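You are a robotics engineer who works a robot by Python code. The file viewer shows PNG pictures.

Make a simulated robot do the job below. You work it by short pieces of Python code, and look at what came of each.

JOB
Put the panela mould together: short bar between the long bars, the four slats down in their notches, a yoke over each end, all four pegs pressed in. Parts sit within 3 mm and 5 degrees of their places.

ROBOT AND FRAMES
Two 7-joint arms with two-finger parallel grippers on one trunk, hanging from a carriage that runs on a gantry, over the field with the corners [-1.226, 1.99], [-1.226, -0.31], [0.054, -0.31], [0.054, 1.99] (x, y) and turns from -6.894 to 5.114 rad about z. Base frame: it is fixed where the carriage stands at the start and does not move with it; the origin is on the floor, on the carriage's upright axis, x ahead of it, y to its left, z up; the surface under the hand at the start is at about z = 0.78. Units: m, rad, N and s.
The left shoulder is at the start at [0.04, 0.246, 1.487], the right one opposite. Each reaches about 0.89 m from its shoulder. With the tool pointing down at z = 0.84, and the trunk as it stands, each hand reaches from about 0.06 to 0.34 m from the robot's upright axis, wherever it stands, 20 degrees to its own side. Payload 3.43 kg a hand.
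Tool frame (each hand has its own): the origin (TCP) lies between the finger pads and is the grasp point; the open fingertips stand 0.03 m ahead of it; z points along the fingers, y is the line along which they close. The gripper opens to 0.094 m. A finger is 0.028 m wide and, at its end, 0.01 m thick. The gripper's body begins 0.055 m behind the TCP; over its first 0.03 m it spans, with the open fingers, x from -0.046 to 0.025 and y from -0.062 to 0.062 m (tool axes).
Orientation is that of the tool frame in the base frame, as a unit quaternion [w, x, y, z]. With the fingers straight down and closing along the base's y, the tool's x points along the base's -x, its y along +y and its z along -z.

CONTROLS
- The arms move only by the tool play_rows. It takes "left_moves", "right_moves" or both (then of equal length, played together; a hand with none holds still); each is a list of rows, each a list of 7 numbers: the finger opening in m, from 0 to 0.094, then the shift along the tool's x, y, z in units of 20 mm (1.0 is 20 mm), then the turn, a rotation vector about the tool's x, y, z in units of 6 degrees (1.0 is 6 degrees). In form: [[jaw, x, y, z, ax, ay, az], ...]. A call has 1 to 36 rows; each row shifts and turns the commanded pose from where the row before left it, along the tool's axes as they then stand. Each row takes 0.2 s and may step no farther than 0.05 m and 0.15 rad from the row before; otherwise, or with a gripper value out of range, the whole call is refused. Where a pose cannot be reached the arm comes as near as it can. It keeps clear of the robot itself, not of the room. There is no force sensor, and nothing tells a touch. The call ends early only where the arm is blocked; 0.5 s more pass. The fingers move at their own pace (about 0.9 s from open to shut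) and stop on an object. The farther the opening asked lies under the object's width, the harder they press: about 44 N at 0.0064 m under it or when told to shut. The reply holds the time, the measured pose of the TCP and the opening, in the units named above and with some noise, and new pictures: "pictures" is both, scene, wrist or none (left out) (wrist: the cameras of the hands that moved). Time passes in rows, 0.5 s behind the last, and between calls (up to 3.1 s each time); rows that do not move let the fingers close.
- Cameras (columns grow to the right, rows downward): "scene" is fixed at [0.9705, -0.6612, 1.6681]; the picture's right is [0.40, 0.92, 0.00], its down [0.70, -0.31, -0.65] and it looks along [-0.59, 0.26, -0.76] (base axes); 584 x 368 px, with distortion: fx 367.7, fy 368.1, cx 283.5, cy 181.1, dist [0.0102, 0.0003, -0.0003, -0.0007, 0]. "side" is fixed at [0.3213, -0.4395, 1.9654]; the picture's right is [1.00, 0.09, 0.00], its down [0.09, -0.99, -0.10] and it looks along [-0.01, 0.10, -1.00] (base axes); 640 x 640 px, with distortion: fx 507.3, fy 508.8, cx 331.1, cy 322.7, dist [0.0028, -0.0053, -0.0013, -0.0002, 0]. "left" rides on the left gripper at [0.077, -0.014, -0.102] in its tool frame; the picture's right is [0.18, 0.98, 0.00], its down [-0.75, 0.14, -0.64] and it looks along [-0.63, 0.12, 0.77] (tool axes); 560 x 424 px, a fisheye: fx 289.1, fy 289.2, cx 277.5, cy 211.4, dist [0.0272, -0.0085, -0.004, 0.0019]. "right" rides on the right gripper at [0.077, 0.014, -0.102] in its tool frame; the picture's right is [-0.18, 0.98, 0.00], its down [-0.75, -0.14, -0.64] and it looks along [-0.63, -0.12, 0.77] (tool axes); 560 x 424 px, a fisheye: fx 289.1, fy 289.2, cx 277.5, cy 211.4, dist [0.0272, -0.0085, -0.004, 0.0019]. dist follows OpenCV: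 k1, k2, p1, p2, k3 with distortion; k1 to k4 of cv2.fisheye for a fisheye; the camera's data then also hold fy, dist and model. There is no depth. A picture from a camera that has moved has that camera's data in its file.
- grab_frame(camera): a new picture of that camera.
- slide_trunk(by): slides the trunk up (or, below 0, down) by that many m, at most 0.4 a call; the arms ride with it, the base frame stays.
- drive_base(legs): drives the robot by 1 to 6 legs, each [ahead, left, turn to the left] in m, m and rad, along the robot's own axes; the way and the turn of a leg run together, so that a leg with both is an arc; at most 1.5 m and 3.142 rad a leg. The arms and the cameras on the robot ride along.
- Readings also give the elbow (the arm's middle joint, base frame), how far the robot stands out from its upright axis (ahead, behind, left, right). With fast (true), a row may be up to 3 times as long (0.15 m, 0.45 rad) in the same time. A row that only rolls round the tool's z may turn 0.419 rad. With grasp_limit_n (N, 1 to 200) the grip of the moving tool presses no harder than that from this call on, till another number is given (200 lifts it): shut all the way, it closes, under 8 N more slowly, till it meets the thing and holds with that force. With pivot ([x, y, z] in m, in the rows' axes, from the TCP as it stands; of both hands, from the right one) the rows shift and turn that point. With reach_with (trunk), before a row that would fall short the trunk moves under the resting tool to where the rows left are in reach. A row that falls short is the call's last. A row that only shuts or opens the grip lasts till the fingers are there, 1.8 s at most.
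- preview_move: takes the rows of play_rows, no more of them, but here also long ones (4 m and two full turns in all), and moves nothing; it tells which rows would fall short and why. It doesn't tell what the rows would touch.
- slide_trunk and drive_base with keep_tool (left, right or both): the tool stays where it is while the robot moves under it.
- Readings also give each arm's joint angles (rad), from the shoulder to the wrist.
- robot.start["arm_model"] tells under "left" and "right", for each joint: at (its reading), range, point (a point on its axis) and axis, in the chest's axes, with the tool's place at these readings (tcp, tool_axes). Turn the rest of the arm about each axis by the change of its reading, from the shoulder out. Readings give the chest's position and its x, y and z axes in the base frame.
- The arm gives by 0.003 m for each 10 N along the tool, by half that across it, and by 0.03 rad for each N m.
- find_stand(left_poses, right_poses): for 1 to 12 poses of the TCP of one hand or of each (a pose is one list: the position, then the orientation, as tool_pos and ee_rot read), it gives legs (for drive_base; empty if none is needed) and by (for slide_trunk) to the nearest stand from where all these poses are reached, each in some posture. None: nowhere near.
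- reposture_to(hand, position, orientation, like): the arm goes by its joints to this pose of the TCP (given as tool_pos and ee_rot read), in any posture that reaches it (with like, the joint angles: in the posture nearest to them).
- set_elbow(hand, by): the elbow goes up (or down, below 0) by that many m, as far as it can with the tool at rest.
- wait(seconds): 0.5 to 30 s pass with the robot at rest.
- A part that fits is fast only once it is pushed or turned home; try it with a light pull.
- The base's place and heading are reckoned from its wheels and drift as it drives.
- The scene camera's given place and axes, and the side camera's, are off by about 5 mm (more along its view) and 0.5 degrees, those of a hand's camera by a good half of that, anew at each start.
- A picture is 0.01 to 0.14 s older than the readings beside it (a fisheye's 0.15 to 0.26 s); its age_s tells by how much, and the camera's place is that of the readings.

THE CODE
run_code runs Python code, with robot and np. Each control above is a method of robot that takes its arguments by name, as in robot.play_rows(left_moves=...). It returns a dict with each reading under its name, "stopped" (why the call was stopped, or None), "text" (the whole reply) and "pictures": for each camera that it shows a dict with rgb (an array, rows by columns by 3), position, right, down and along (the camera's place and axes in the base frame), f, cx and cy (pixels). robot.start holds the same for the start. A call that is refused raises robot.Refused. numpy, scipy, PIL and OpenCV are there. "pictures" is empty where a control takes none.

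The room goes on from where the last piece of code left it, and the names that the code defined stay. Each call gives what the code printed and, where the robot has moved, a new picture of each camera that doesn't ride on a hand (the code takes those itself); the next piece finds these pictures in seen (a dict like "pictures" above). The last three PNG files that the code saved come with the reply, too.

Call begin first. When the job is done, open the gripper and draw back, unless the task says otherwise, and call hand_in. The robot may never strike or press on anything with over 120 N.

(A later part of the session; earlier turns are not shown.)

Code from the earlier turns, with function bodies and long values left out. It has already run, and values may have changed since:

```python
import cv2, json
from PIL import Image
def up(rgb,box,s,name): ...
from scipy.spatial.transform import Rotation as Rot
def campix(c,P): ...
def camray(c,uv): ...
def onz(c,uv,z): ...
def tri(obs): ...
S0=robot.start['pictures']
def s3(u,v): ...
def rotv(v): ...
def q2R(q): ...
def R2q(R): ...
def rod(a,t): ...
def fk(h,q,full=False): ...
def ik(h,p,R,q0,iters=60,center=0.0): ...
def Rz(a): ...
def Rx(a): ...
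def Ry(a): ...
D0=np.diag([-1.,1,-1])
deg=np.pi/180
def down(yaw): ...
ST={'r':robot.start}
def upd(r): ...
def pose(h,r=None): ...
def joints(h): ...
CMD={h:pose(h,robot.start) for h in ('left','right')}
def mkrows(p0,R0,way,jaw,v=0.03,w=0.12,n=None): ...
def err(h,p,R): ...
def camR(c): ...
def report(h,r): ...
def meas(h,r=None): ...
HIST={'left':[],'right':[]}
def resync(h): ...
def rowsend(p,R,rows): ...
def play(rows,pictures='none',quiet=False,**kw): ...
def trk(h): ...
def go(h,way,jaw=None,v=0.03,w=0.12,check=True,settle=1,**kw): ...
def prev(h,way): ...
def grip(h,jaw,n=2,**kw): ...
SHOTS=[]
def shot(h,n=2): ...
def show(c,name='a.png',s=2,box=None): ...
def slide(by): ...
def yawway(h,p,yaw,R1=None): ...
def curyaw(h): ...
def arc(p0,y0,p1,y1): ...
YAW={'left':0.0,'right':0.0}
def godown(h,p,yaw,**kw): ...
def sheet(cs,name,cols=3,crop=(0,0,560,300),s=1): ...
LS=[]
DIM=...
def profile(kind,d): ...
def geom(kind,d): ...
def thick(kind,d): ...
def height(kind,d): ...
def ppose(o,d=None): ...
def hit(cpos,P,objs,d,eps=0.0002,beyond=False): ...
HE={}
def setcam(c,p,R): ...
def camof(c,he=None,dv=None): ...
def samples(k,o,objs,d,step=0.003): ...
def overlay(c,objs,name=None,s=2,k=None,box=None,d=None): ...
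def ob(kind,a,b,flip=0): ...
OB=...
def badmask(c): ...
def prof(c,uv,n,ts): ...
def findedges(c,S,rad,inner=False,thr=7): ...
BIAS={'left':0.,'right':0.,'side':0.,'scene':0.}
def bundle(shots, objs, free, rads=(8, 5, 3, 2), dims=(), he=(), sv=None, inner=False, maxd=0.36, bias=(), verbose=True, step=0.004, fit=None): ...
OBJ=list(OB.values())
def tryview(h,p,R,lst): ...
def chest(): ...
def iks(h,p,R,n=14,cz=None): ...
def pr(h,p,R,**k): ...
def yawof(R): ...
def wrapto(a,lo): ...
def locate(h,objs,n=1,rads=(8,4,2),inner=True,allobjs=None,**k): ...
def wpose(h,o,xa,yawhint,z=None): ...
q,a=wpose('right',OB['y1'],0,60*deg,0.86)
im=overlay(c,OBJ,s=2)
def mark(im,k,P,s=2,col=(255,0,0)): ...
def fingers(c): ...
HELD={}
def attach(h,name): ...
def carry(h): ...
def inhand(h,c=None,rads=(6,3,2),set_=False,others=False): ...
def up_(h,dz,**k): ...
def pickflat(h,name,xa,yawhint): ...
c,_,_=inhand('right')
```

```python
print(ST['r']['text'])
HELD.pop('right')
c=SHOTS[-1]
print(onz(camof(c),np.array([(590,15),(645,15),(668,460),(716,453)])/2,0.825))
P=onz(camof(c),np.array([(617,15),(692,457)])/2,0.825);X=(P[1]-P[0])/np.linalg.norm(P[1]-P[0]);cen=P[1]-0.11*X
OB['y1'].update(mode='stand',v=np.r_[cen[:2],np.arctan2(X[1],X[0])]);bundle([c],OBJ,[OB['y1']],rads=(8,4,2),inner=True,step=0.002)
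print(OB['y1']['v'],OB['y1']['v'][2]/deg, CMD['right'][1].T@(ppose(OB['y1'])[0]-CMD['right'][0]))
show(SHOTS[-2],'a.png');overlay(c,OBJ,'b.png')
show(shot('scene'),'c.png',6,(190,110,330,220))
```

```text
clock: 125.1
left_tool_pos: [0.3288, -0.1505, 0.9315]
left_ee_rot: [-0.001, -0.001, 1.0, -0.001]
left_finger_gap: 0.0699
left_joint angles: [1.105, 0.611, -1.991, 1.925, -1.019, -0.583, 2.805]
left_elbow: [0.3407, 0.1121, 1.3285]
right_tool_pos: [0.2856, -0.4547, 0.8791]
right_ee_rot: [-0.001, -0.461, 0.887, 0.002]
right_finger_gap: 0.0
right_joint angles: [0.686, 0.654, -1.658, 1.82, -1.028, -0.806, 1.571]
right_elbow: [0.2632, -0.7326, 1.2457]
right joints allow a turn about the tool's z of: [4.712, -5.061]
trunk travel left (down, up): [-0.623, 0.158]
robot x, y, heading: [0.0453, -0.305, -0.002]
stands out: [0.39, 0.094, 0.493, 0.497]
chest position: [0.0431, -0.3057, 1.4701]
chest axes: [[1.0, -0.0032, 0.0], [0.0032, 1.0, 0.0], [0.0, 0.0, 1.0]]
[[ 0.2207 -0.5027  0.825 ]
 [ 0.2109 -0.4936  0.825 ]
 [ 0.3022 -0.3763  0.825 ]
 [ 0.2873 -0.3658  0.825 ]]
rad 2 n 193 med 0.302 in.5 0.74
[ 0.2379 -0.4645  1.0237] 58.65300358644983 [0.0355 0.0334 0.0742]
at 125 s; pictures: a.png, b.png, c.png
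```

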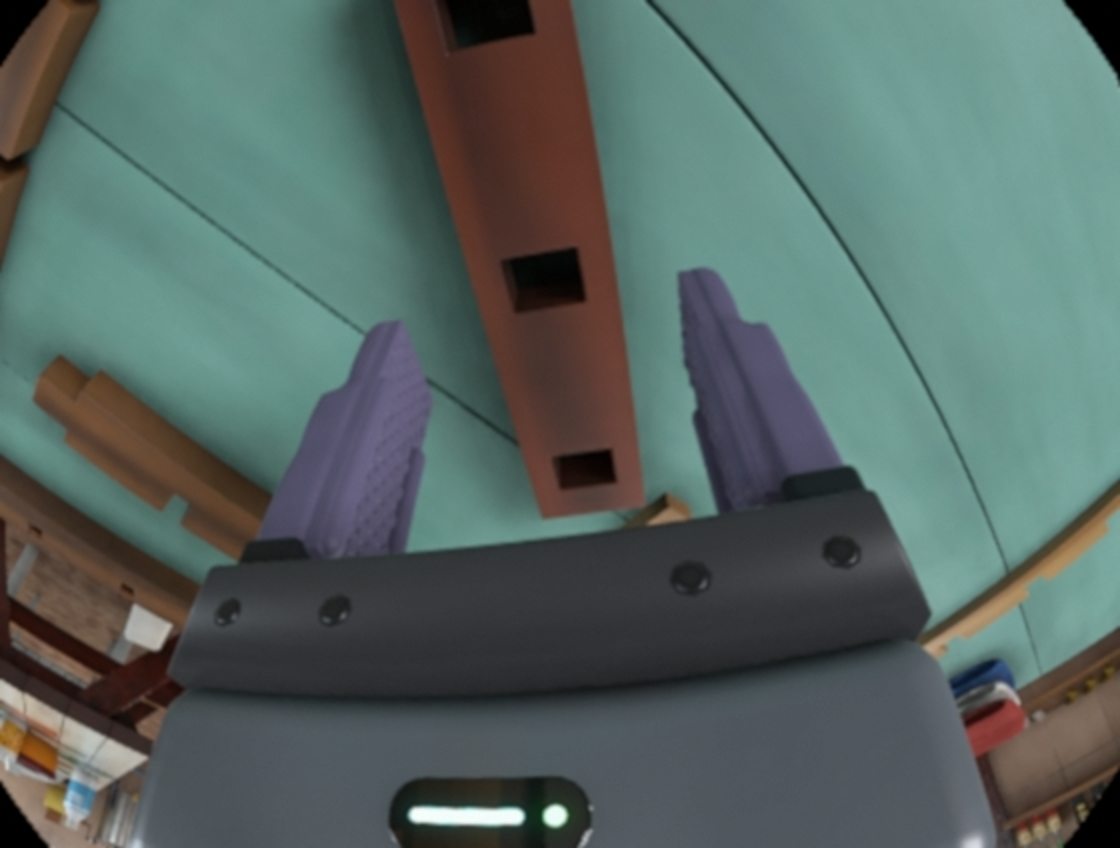

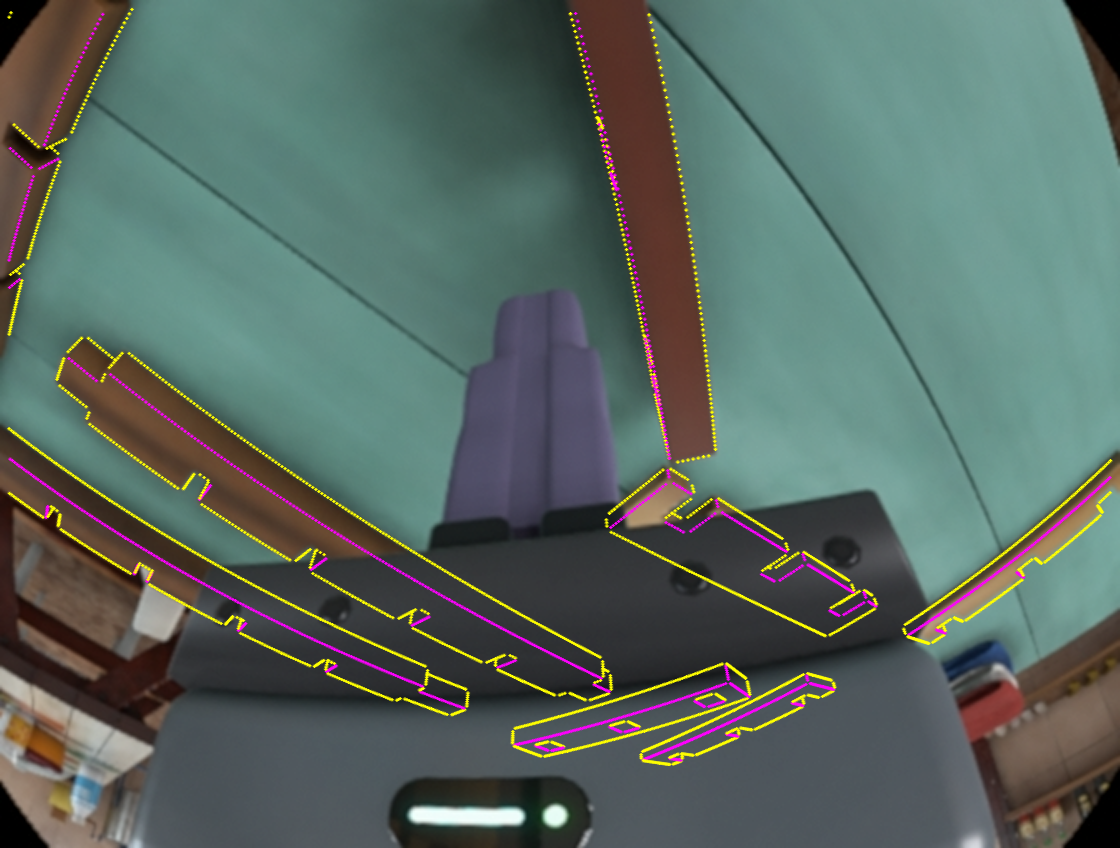

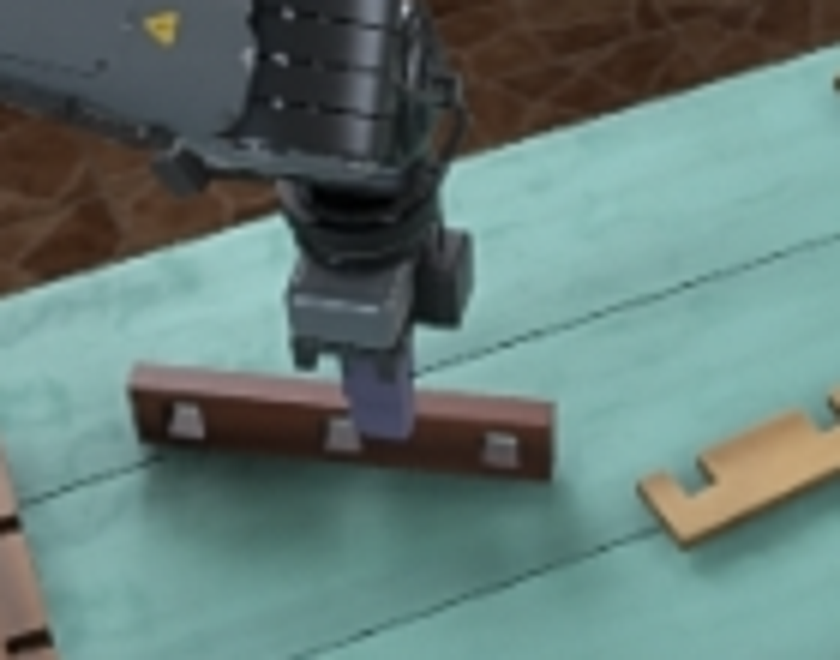

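```python
LOG=[]
def upd(r):
    ST['r']=r;LOG.append({k:v for k,v in r.items() if k!='pictures'})
    if r.get('stopped'): print('STOPPED:',r['stopped'])
    for l in r['text'].split('\n'):
        if not any(l.startswith(s) for s in('clock','left_','right_','left joints allow','right joints allow','trunk travel','robot x','stands out','chest')):print('   >>',l)
    return r
p,R=CMD['right'];q=p-0.05*R[:,1];q[2]=0.86
go('right',(np.r_[q[:2],p[2]],R));go('right',(q,R),jaw=0.07,settle=5);cs=[shot('right')]
print(joints('right'),ST['r']['chest position'])
for z in (0.8318,0.825,0.818,0.8125):
    go('right',(np.r_[q[:2],z],R));print(joints('right'),ST['r']['chest position']);cs.append(shot('right'))
sheet([overlay(c,OBJ,s=1) for c in cs],'a.png',2,s=1.3)
```

```text
right at [ 0.3265 -0.4833  0.8768] err mm [0.3 1.  2.8] deg [ 0.17  0.24 -0.02] gap 0.0
right at [ 0.3265 -0.4833  0.86  ] err mm [0.8 0.5 2.4] deg [0.02 0.15 0.  ] gap 0.0698
[ 0.73   0.682 -1.66   1.709 -0.955 -0.7    1.436] [0.0431, -0.3058, 1.4699]
right at [ 0.3265 -0.4833  0.8318] err mm [-0.2  1.2  1.6] deg [0.06 0.22 0.02] gap 0.0698
[ 0.696  0.648 -1.679  1.613 -0.866 -0.682  1.354] [0.043, -0.3057, 1.4699]
right at [ 0.3265 -0.4833  0.825 ] err mm [0.1 0.2 1.9] deg [0.01 0.18 0.01] gap 0.0698
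[ 0.689  0.641 -1.682  1.592 -0.848 -0.679  1.337] [0.0431, -0.3058, 1.4699]
right at [ 0.3265 -0.4833  0.818 ] err mm [-0.8 -0.8  1.4] deg [ 0.03  0.2  -0.04] gap 0.0698
[ 0.679  0.634 -1.688  1.567 -0.822 -0.672  1.316] [0.0431, -0.3058, 1.4699]
right at [ 0.3265 -0.4833  0.8125] err mm [-0.  -0.4  1.3] deg [-0.02  0.1  -0.02] gap 0.0698
[ 0.674  0.625 -1.691  1.545 -0.805 -0.667  1.3  ] [0.043, -0.3057, 1.4699]
at 130 s; pictures: scene, side, a.png
```

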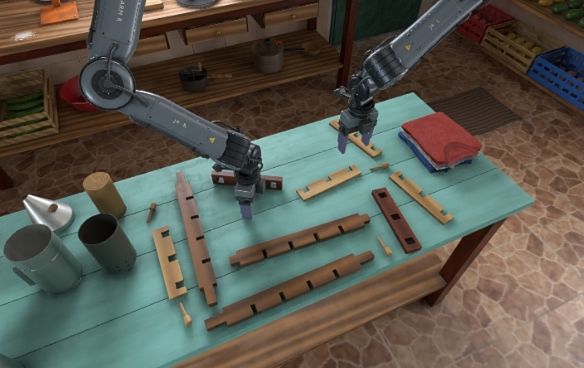

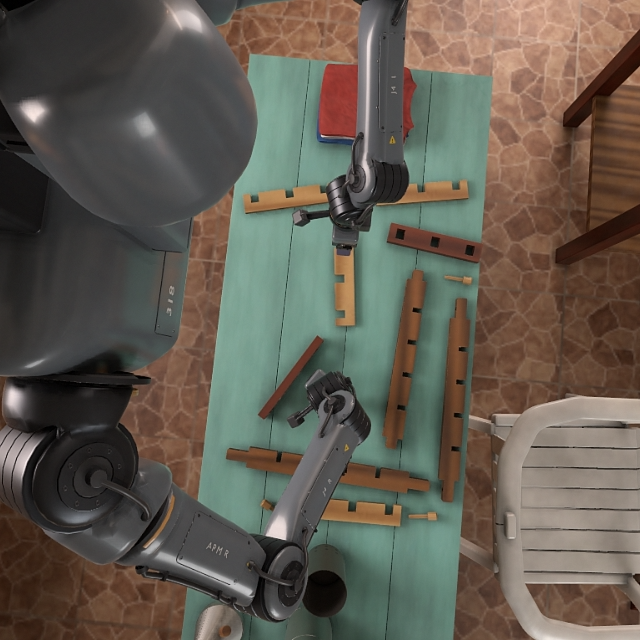

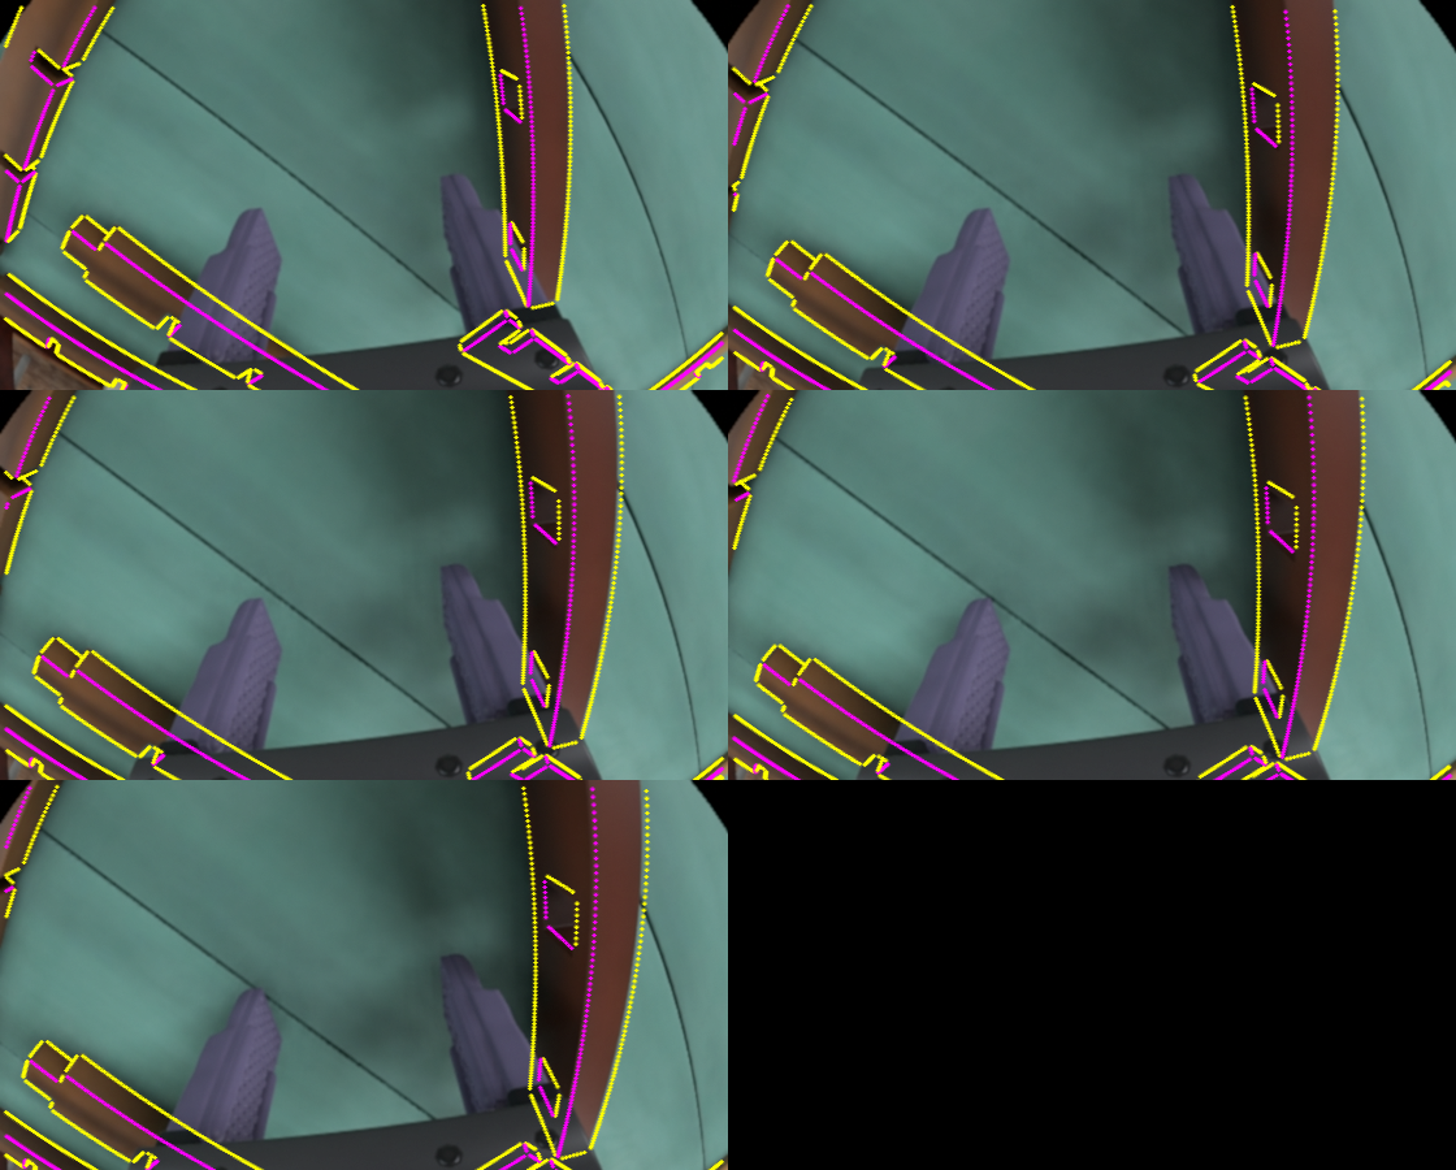

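```python
def camfix(cs,objs,rads=(5,3,2),sv=(0.002,0.003),free=()):
    bundle(cs,list(OB.values()),list(free),fit=list(objs)+list(free),rads=rads,sv=sv,inner=True,step=0.003)
    for c in cs:print('  dv',np.round(c['dv'][:3]*1000,1),np.round(c['dv'][3:]/deg,2))
camfix(cs,[OB['longA'],OB['short'],OB['s2']],free=[OB['y1']])
print(OB['y1']['v'],np.mean(HIST['right'][-8:],0))
up_('right',0.06)
def tpose(o,xb,yawhint,z):
    return wpose(None,o,xb,yawhint,z)
q,a=tpose(OB['y1'],0,58*deg,0.872);godown('right',q,a,jaw=0.05,settle=3);c=locate('right',[OB['y1']]);overlay(c,OBJ,'a.png')
```

```text
rad 2 n 1359 med 0.132 in.5 0.89
  dv [0.6 0.9 1.2] [0.05 0.14 0.01]
  dv [0.7 0.6 0.6] [-0.01  0.19  0.01]
  dv [-0.2  0.9  1.3] [-0.03  0.2   0.09]
  dv [-0.8 -0.8  0.6] [0.   0.17 0.06]
  dv [-0.7 -0.6  2. ] [0.01 0.17 0.04]
[ 0.2438 -0.4546  1.0241] [-0.0888  0.2737  1.8781  0.0622  0.1872 -0.0037]
right at [ 0.3265 -0.4833  0.8725] err mm [-1.1  1.6  1.3] deg [0.15 0.18 0.02] gap 0.0698
right at [ 0.2438 -0.4546  0.872 ] err mm [ 0.4 -0.2  0.6] deg [-0.06  0.12 -0.05] gap 0.0499
rad 2 n 248 med 0.307 in.5 0.66
   yoke [ 0.2599 -0.4276] 58.66 moved [16.2 27. ] -0.02 sd [1.97 3.19 0.98]
at 132 s; pictures: scene, side, a.png
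```

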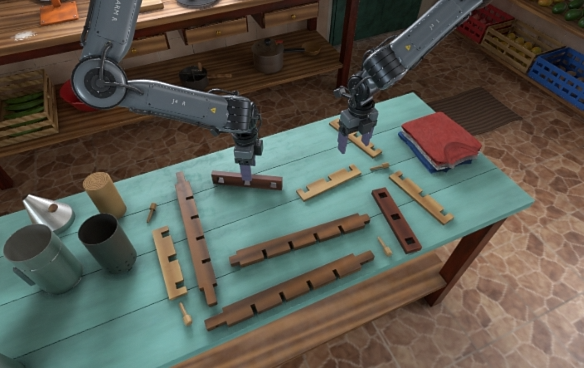

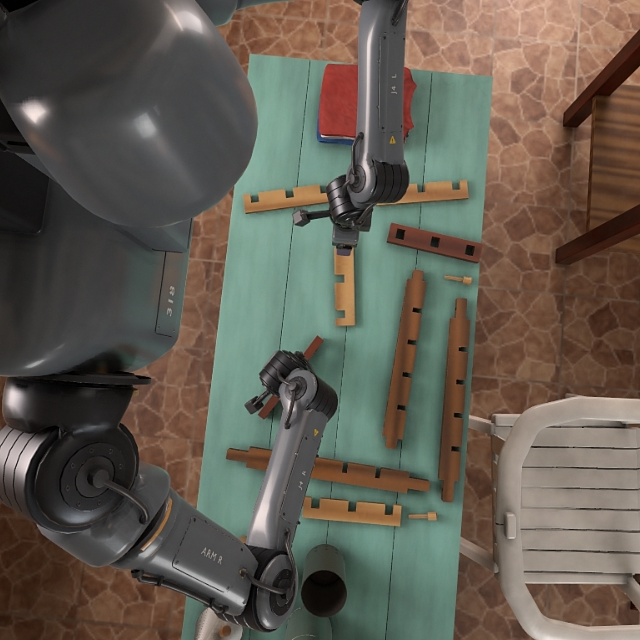

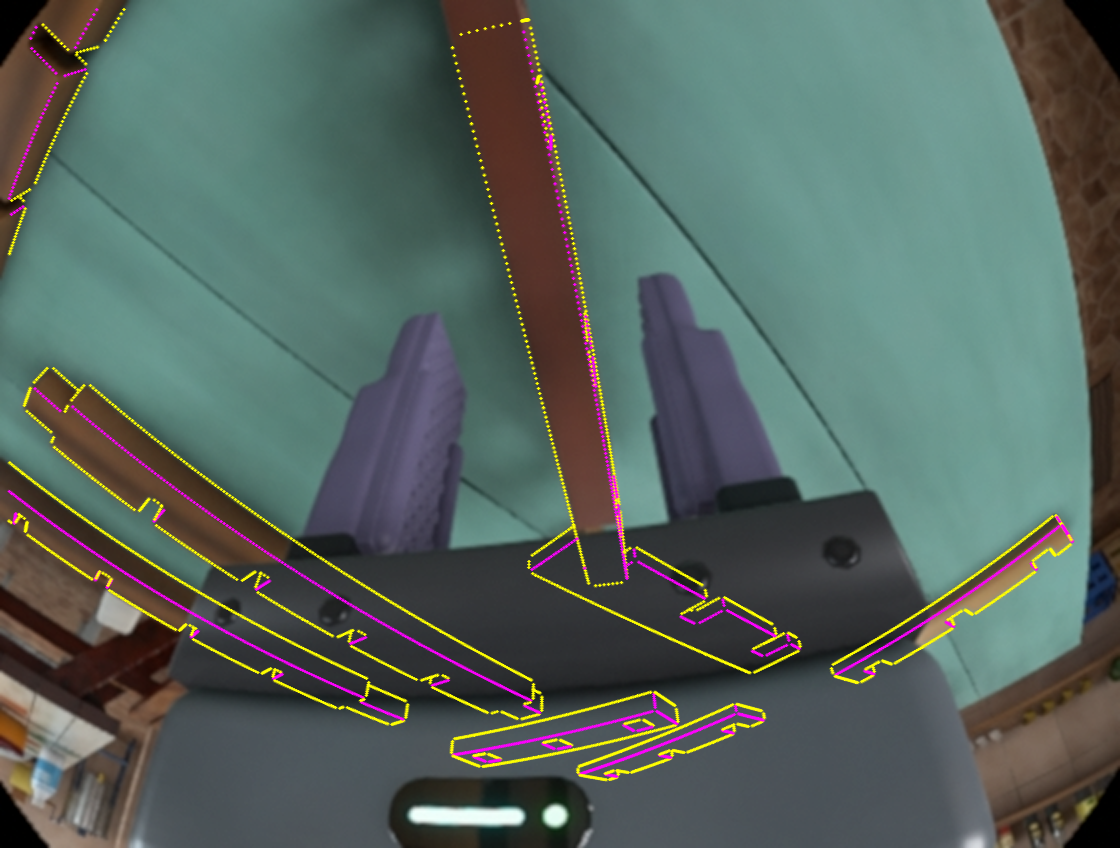

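```python
import inspect,copy
def bundle(shots,objs,free,rads=(8,5,3,2),dims=(),he=(),sv=None,inner=False,maxd=0.36,bias=(),verbose=True,step=0.004,fit=None,prior=(0.002,0.03),innerrad=3):
    fit=fit or free;v00={id(o):np.array(o['v'],float) for o in free}
    for rad in rads:
        obs=[]
        for si,c in enumerate(shots):
            k=camof(c,dv=c.get('dv'));md=maxd if 'cmd' in c else 5
            for o in fit:
                S=samples(k,o,objs,DIM,step);keep=(S['dist']<md)&(S['tl']*S['dist']>0.3*k['f']);S={a:b[keep] for a,b in S.items()}
                ok,F=findedges(c,S,rad,inner and rad<=innerrad)
                if ok.sum()>2:obs.append((si,o,S['ei'][ok],S['fr'][ok],F[ok],S['n'][ok],S['teal'][ok]))
        x0=[];sg=[];mu=[];ix={}
        def add(key,v,s,m=None):
            ix[key]=slice(len(x0),len(x0)+len(v));x0.extend(v);sg.extend(s);mu.extend(v if m is None else m)
        for o in free:add(id(o),list(o['v']),o.get('prior') or ([prior[0]]*2+[prior[1]] if len(o['v'])==3 else [prior[0]]*3+[prior[1]]*3),list(v00[id(o)]))
        for a in dims:add(a,[DIM[a]],[.01])
        for h in he:add('he'+h,[0]*6,[.002]*3+[.02]*3)
        for h in bias:add('b'+h,[BIAS[h]],[1e1])
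        if sv:
            for si,c in enumerate(shots):add(('s',si),list(c.get('dv',np.zeros(6))),[sv[0]]*3+[sv[1]]*3,[0]*6)
        x0=np.array(x0,float);sg=np.array(sg);mu=np.array(mu,float)
        def unpack(x):
            d=dict(DIM);d.update({a:x[ix[a]][0] for a in dims});H=dict(HE)
            for h in he:v=x[ix['he'+h]];H[h]=(HE[h][0]+v[:3],rotv(v[3:])@HE[h][1])
            return d,H
        def one(ob_,x,d,H):
            si,o,ei,fr,F,n,tl=ob_;c=shots[si]
            k=camof(c,H.get(c['h']),x[ix[('s',si)]] if sv else c.get('dv'))
            oo=dict(o,v=x[ix[id(o)]]) if id(o) in ix else o
            p,R=ppose(oo,d);E=geom(o['kind'],d)[0];P=(E[ei,0]+fr[:,None]*(E[ei,1]-E[ei,0]))@R.T+p
            b=x[ix['b'+c['h']]][0] if c['h'] in bias else BIAS[c['h']]
            return ((campix(k,P)-F)*n).sum(1)+b*tl
        x=x0.copy()
        for it in range(3):
            A=np.diag(1/sg**2);gv=(x-mu)/sg**2;d,H=unpack(x);allr=[];pert={}
            for ob_ in obs:
                r0=one(ob_,x,d,H);c=shots[ob_[0]];cols=[]
                for key in [id(ob_[1]),'he'+c['h'],'b'+c['h'],('s',ob_[0])]+list(dims):
                    if key in ix:cols+=list(range(ix[key].start,ix[key].stop))
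                J=np.zeros((len(r0),len(cols)))
                for a,j in enumerate(cols):
                    if j not in pert:xx=x.copy();xx[j]+=1e-6;pert[j]=(xx,)+unpack(xx)
                    J[:,a]=(one(ob_,*pert[j])-r0)/1e-6
                cnt=np.bincount(ob_[2])[ob_[2]]
                w=1/(1+(r0/max(.4,rad/4))**2)*4/(1+cnt/4)
                A[np.ix_(cols,cols)]+=J.T@(J*w[:,None]);gv[cols]+=J.T@(w*r0);allr.append(r0)
            x=x-np.linalg.solve(A,gv)
        d,H=unpack(x);DIM.update(d);HE.update(H)
        for o in free:o['v']=x[ix[id(o)]].copy()
        for h in bias:BIAS[h]=x[ix['b'+h]][0]
        if sv:
            for si,c in enumerate(shots):c['dv']=x[ix[('s',si)]].copy()
        allr=np.concatenate(allr) if allr else np.zeros(1)
        if verbose>1 or (verbose and rad==rads[-1]):print('  n',len(allr),'med',round(float(np.median(np.abs(allr))),3),'in.5',round(float((np.abs(allr)<.5).mean()),2))
    C=np.linalg.inv(A)
    for o in free:o['sd']=np.sqrt(np.diag(C)[ix[id(o)]])
    return obs
FIX={}
y1old=dict(kind='yoke',mode='flat',v=np.array([0.2851,-0.4535,55.083*deg]))
oo=[o for k,o in OB.items() if k!='y1']+[y1old]
for n in('side','scene'):
    c=dict(S0[n]);c['img']=c['rgb'].astype(np.float32);c['h']=n
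    bundle([c],oo,[],fit=oo,rads=(5,3,2,1.5),sv=(0.01,0.01),bias=(n,),step=0.006);FIX[n]=c['dv'];print(n,c['dv'],BIAS[n])
def fshot(n,k=2):
    c=shot(n,k);c['dv']=FIX[n];return c
OB['y1']['v']=np.array([0.2379,-0.4645,1.0237])
c1=fshot('scene');c2=fshot('side')
bundle([c1,c2,SHOTS[-3]]+cs,OBJ,[OB['y1']],rads=(4,2,1.5),inner=True);print(OB['y1']['v'],OB['y1']['sd'])
overlay(c1,OBJ,'a.png',4,box=(130,100,480,350));overlay(SHOTS[-3],OBJ,'b.png')
```

```text
n 971 med 0.116 in.5 0.88
side [ 0.0046 -0.0017 -0.005  -0.0005 -0.0018  0.0019] -0.03227998214438413
  n 985 med 0.139 in.5 0.93
scene [ 0.0005  0.0056  0.001  -0.0028  0.0086 -0.004 ] -0.011959914710594027
  n 852 med 0.203 in.5 0.83
[ 0.2389 -0.4625  1.0239] [0.0001 0.0001 0.0011]
at 132 s; pictures: a.png, b.png
```

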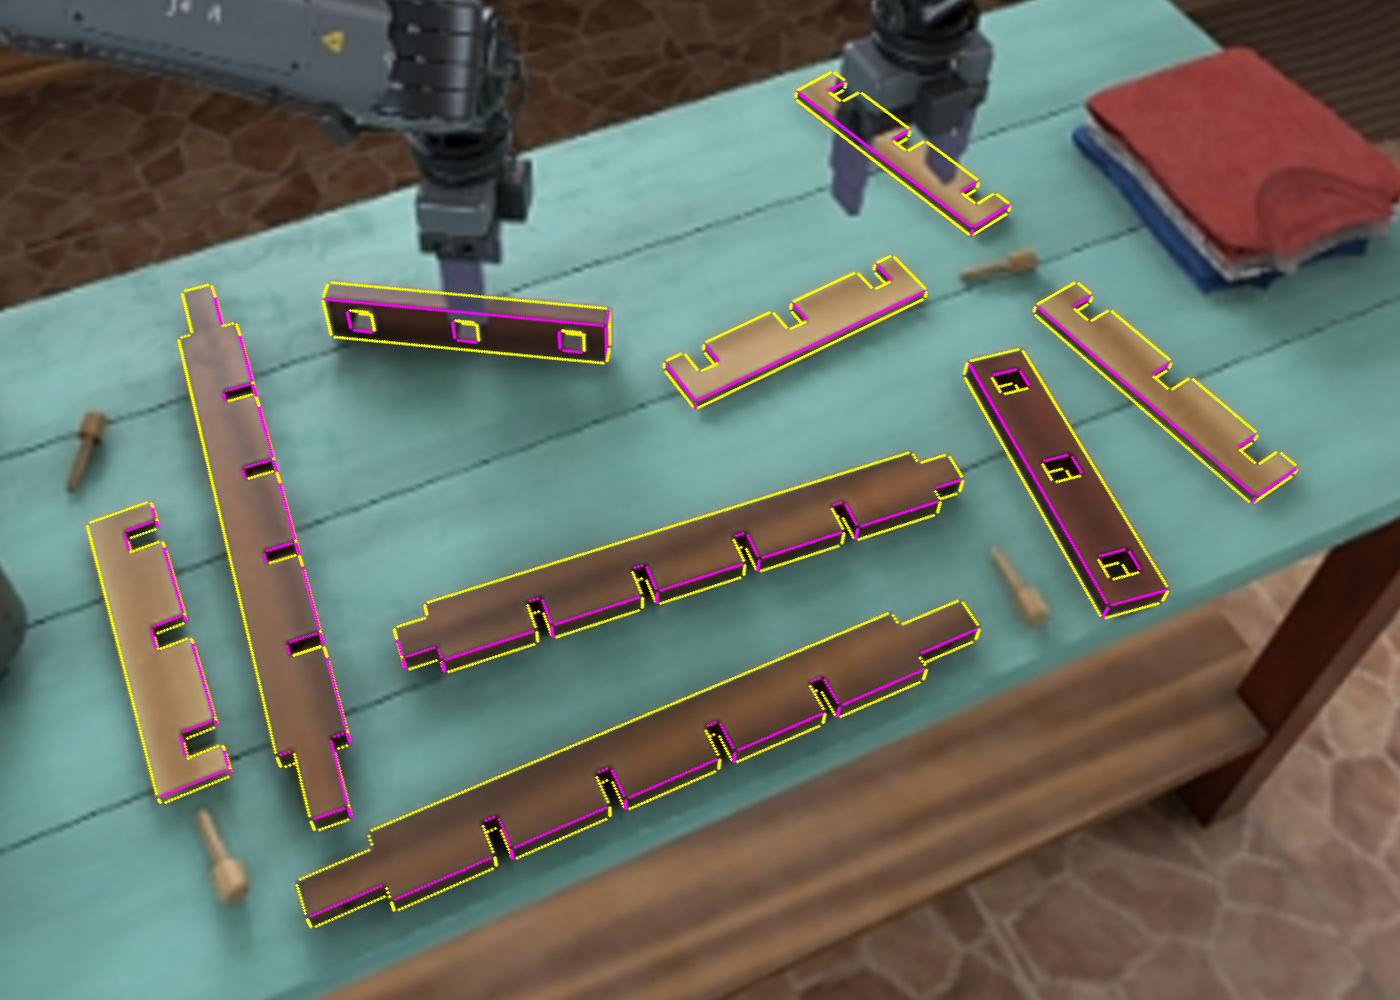

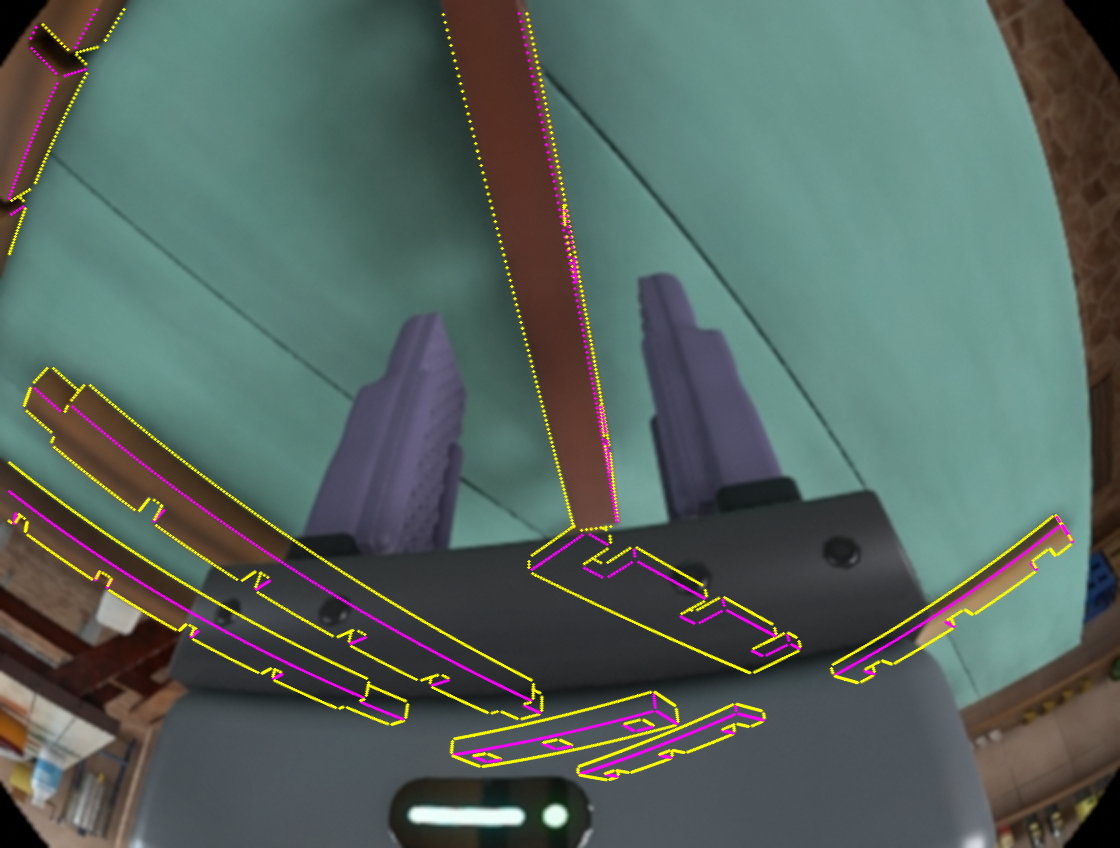

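```python
def adjust(h,dv):
    CMD[h]=(CMD[h][0]+dv[:3],rotv(dv[3:])@CMD[h][1])
adjust('right',np.array([0,0,0.0011,0,0.15*deg,0]))
def guarded(h,q,R,step=0.007,tol=3.0,rtol=0.8,verbose=False):
    p0,R0=CMD[h];q=np.array(q,float);n=max(1,int(np.ceil(np.linalg.norm(q-p0)/step-1e-6)));rv=Rot.from_matrix(R0.T@R).as_rotvec()
    for i in range(n):
        last=CMD[h]
        go(h,(p0+(q-p0)*(i+1)/n,R0@rotv(rv*(i+1)/n)),v=step/2+1e-5,quiet=not verbose,check=False,settle=0)
        e=trk(h)
        if np.abs(e[:3]).max()>tol or np.abs(e[3:]).max()>rtol:
            go(h,last,check=False);raise RuntimeError('contact? %s'%np.round(e,2))
    print(h,'guarded to',np.round(q,4),'err',np.round(e,2))
def checkpart(h,name,lim=0.004,**k):
    o=OB[name];v=o['v'].copy();c=locate(h,[o],**k);R=ppose(o)[1]
    if np.linalg.norm(o['v'][:2]-v[:2])>lim or o['sd'][2]>0.01: overlay(c,OBJ,'a.png');raise RuntimeError('part not where expected')
    return c
q,a=tpose(OB['y1'],0,58*deg,0.86);godown('right',q,a,quiet=True);c=checkpart('right','y1')
q,a=tpose(OB['y1'],0,58*deg,0.823);guarded('right',q,down(a));c=checkpart('right','y1')
grip('right',0.0);attach('right','y1');up_('right',0.012,v=0.006);up_('right',0.04,v=0.02)
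c,_,_=inhand('right');overlay(c,OBJ,'a.png')
```

```text
n 141 med 0.798 in.5 0.25
   yoke [ 0.2384 -0.4613] 58.33 moved [-0.5  1.2] -0.34 sd [0.88 1.34 1.51]
right guarded to [ 0.2384 -0.4613  0.823 ] err [-0.86  0.11 -0.95 -0.05  0.2   0.34]
  n 193 med 0.529 in.5 0.47
   yoke [ 0.2402 -0.4607] 58.4 moved [1.8 0.6] 0.07 sd [0.92 1.47 1.95]
right at [ 0.2384 -0.4613  0.823 ] err mm [-0.2  0.6 -0.7] deg [ 0.02  0.23 -0.14] gap 0.0217
right at [ 0.2384 -0.4613  0.835 ] err mm [0.  1.1 0.7] deg [-0.05  0.24 -0.15] gap 0.0217
right at [ 0.2384 -0.4613  0.875 ] err mm [ 0.8  0.7 -0. ] deg [ 0.04  0.18 -0.14] gap 0.0217
  n 125 med 0.195 in.5 0.79
  in hand [-2.21 -0.57 18.29] d [-0.78  0.62 -2.1 ] drot [ 1.76  0.6  -0.04] sd [1.06 1.65 1.02] [0.92 0.63 0.25]
at 141 s; pictures: scene, side, a.png
```

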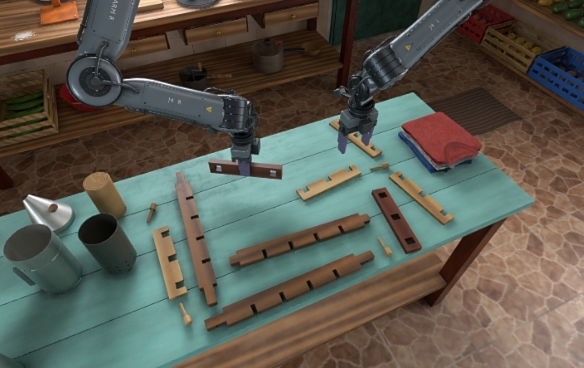

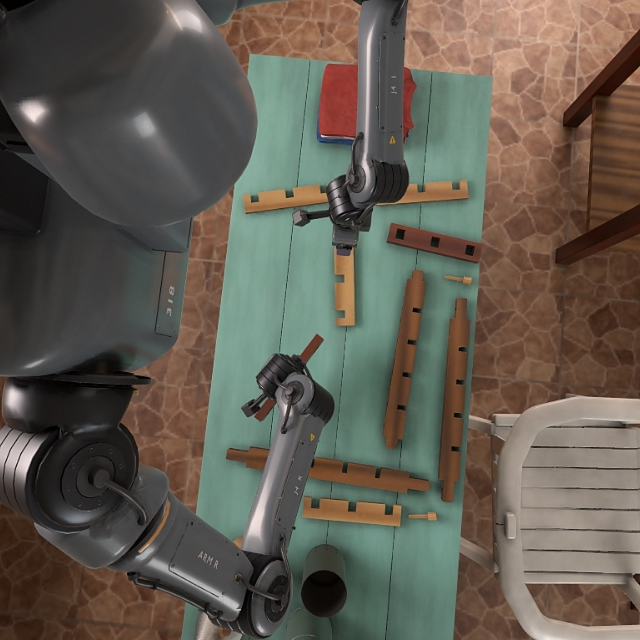

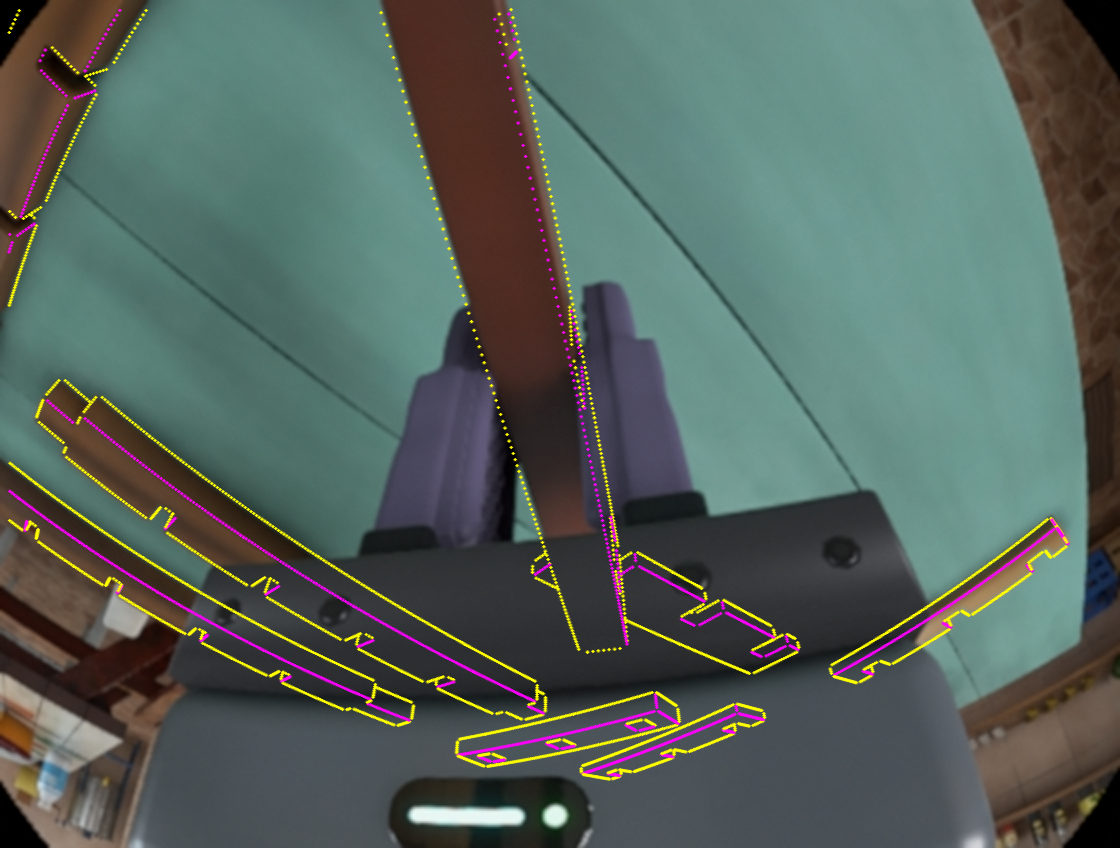

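```python
show(c,'a.png',6,(180,110,380,290))
godown('right',(0.30,-0.40,0.92),0*deg,v=0.02)
carry('right')
print(prev('left',(np.array([0.45,-0.30,0.93]),Rx(-45*deg)@D0)))
show(LS[0],'b.png',6,(60,110,260,270))
```

```text
right at [ 0.3  -0.4   0.92] err mm [-0.5  1.3 -0.6] deg [ 0.02 -0.16 -0.14] gap 0.0217
every row is in reach
at 143 s; pictures: scene, side, a.png, b.png
```

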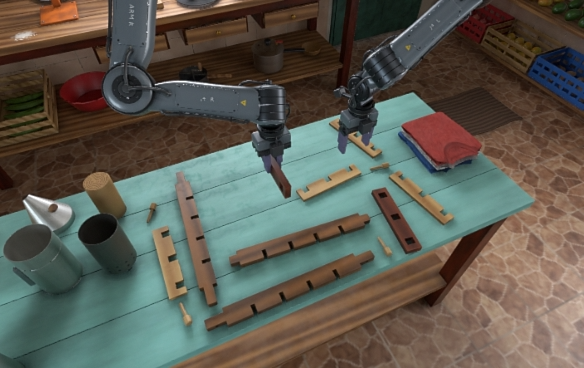

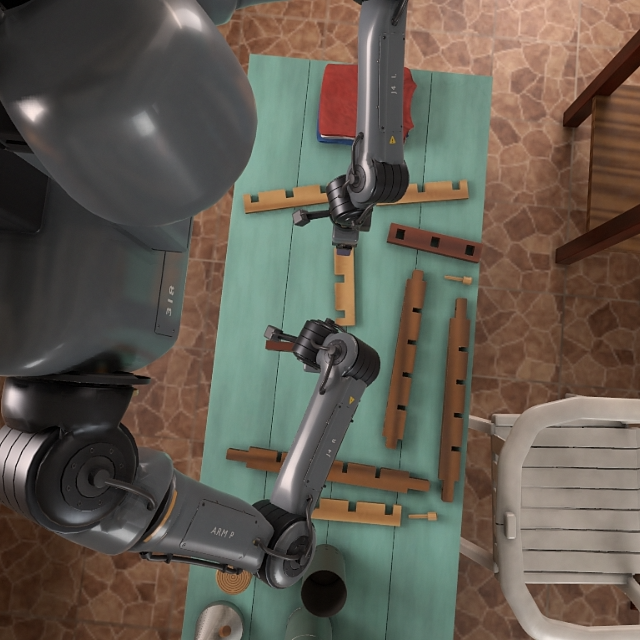

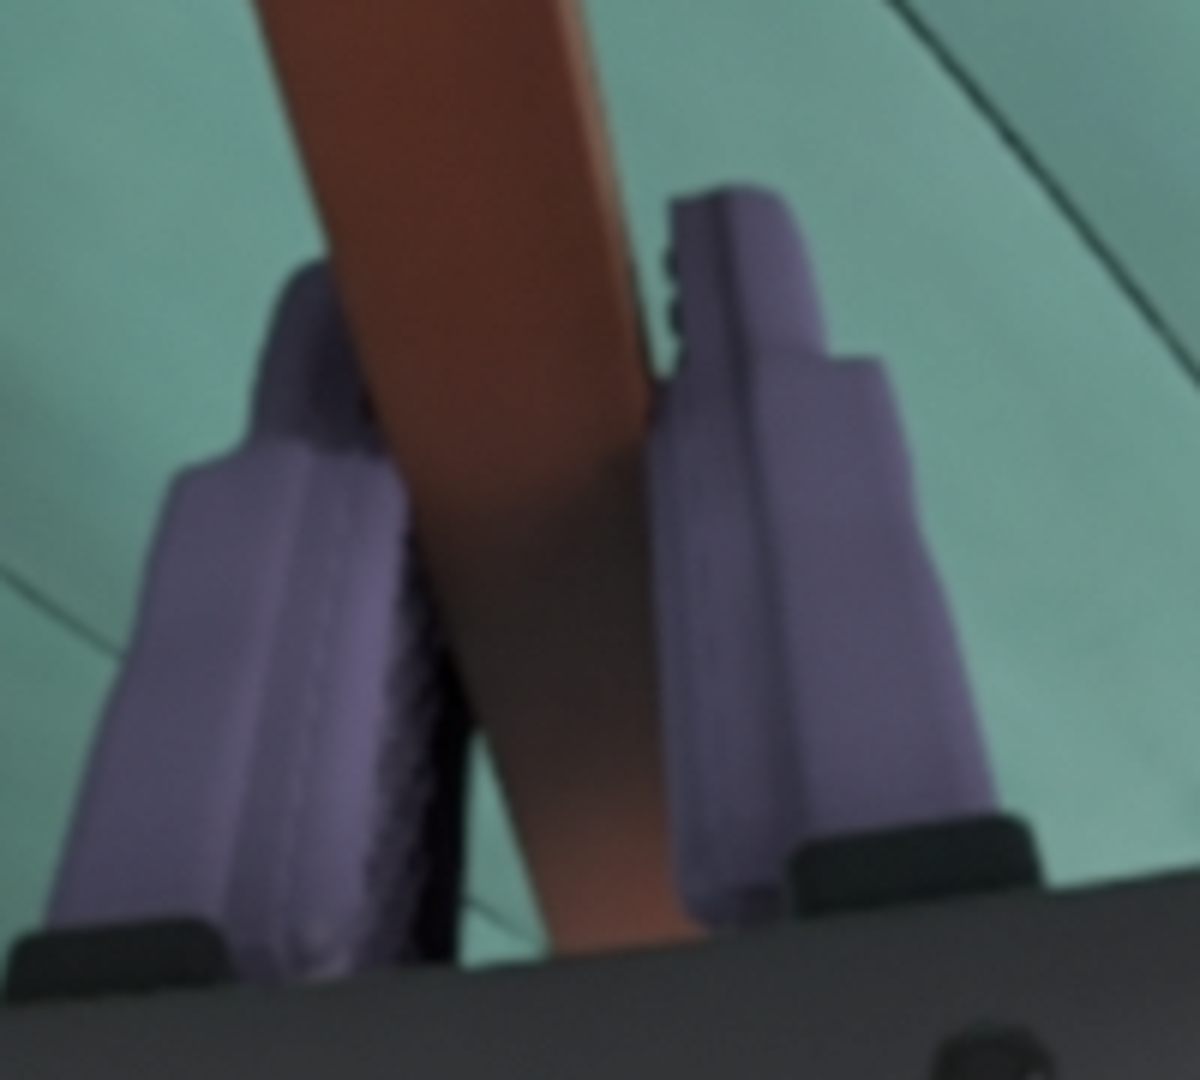

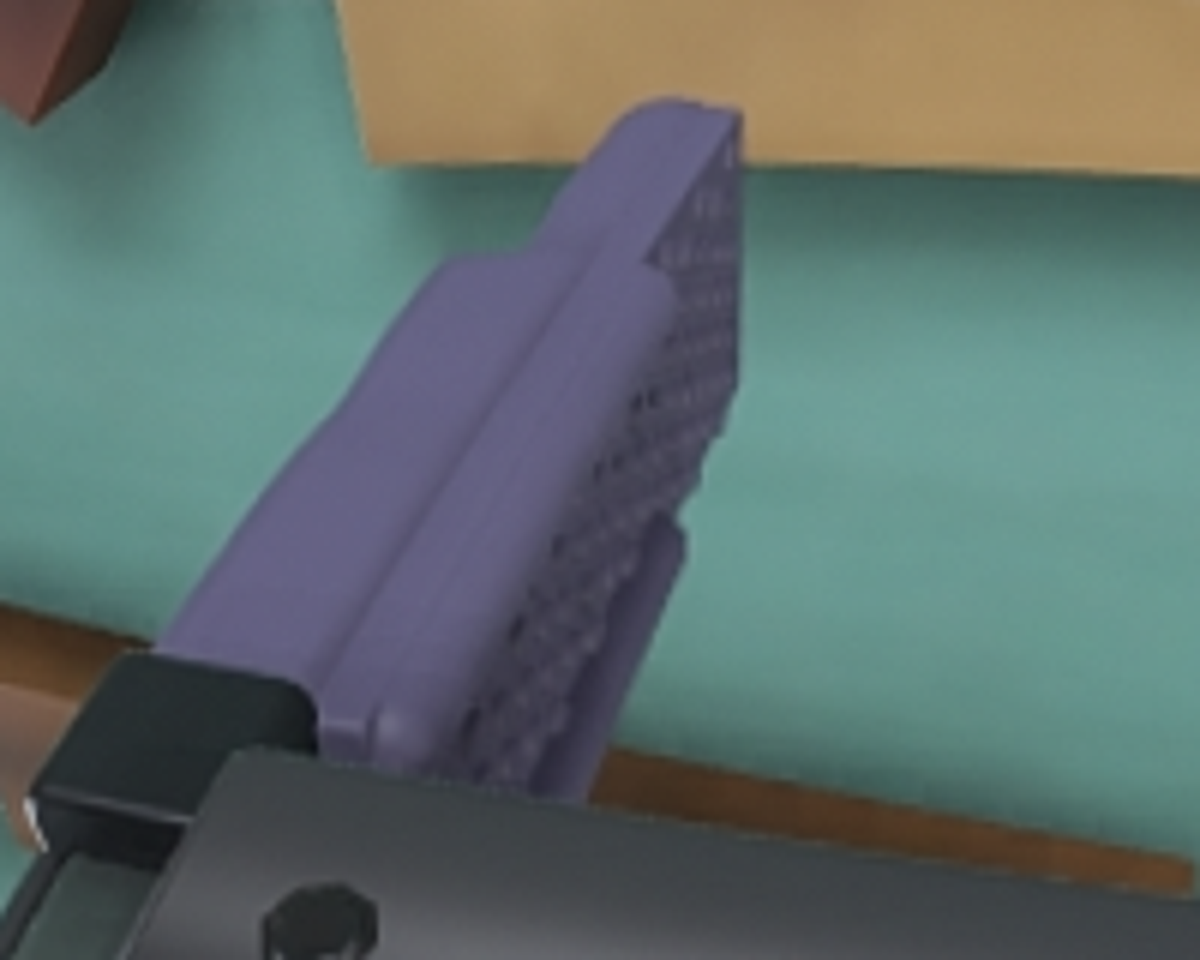

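```python
go('left',(np.array([0.36,-0.27,0.93]),Rx(-60*deg)@D0),jaw=0.094,settle=2);cl=shot('left');cr=shot('right')
o=carry('right');o['prior']=[.003]*3+[.05]*3
bundle([cl,cr],OBJ,[o],rads=(8,4,2),inner=True,dims=('Ty',),step=0.002,sv=(0.0005,0.002));o.pop('prior')
p,R=ppose(o);tp,tR=CMD['right'];print(tR.T@(p-tp),tR.T@R,DIM['Ty'],o['sd'],cl['dv'],cr['dv'])
overlay(cl,OBJ,'a.png');overlay(cr,OBJ,'b.png')
```

```text
left at [ 0.36 -0.27  0.93] err mm [-0.1  1.2  0.9] deg [-0.02 -0.22 -0.15] gap 0.0939
  n 204 med 0.182 in.5 0.76
[ 0.0006 -0.0008  0.0204] [[-1.      0.0041  0.0035]
 [ 0.0043  0.9982  0.0594]
 [-0.0032  0.0594 -0.9982]] 0.019014814145725593 [0.0007 0.0005 0.0007 0.0062 0.0057 0.0032] [ 0.0001  0.      0.0001 -0.0005  0.0003  0.0001] [-0.     -0.     -0.0001  0.0004 -0.0002  0.    ]
at 146 s; pictures: scene, side, a.png, b.png
```

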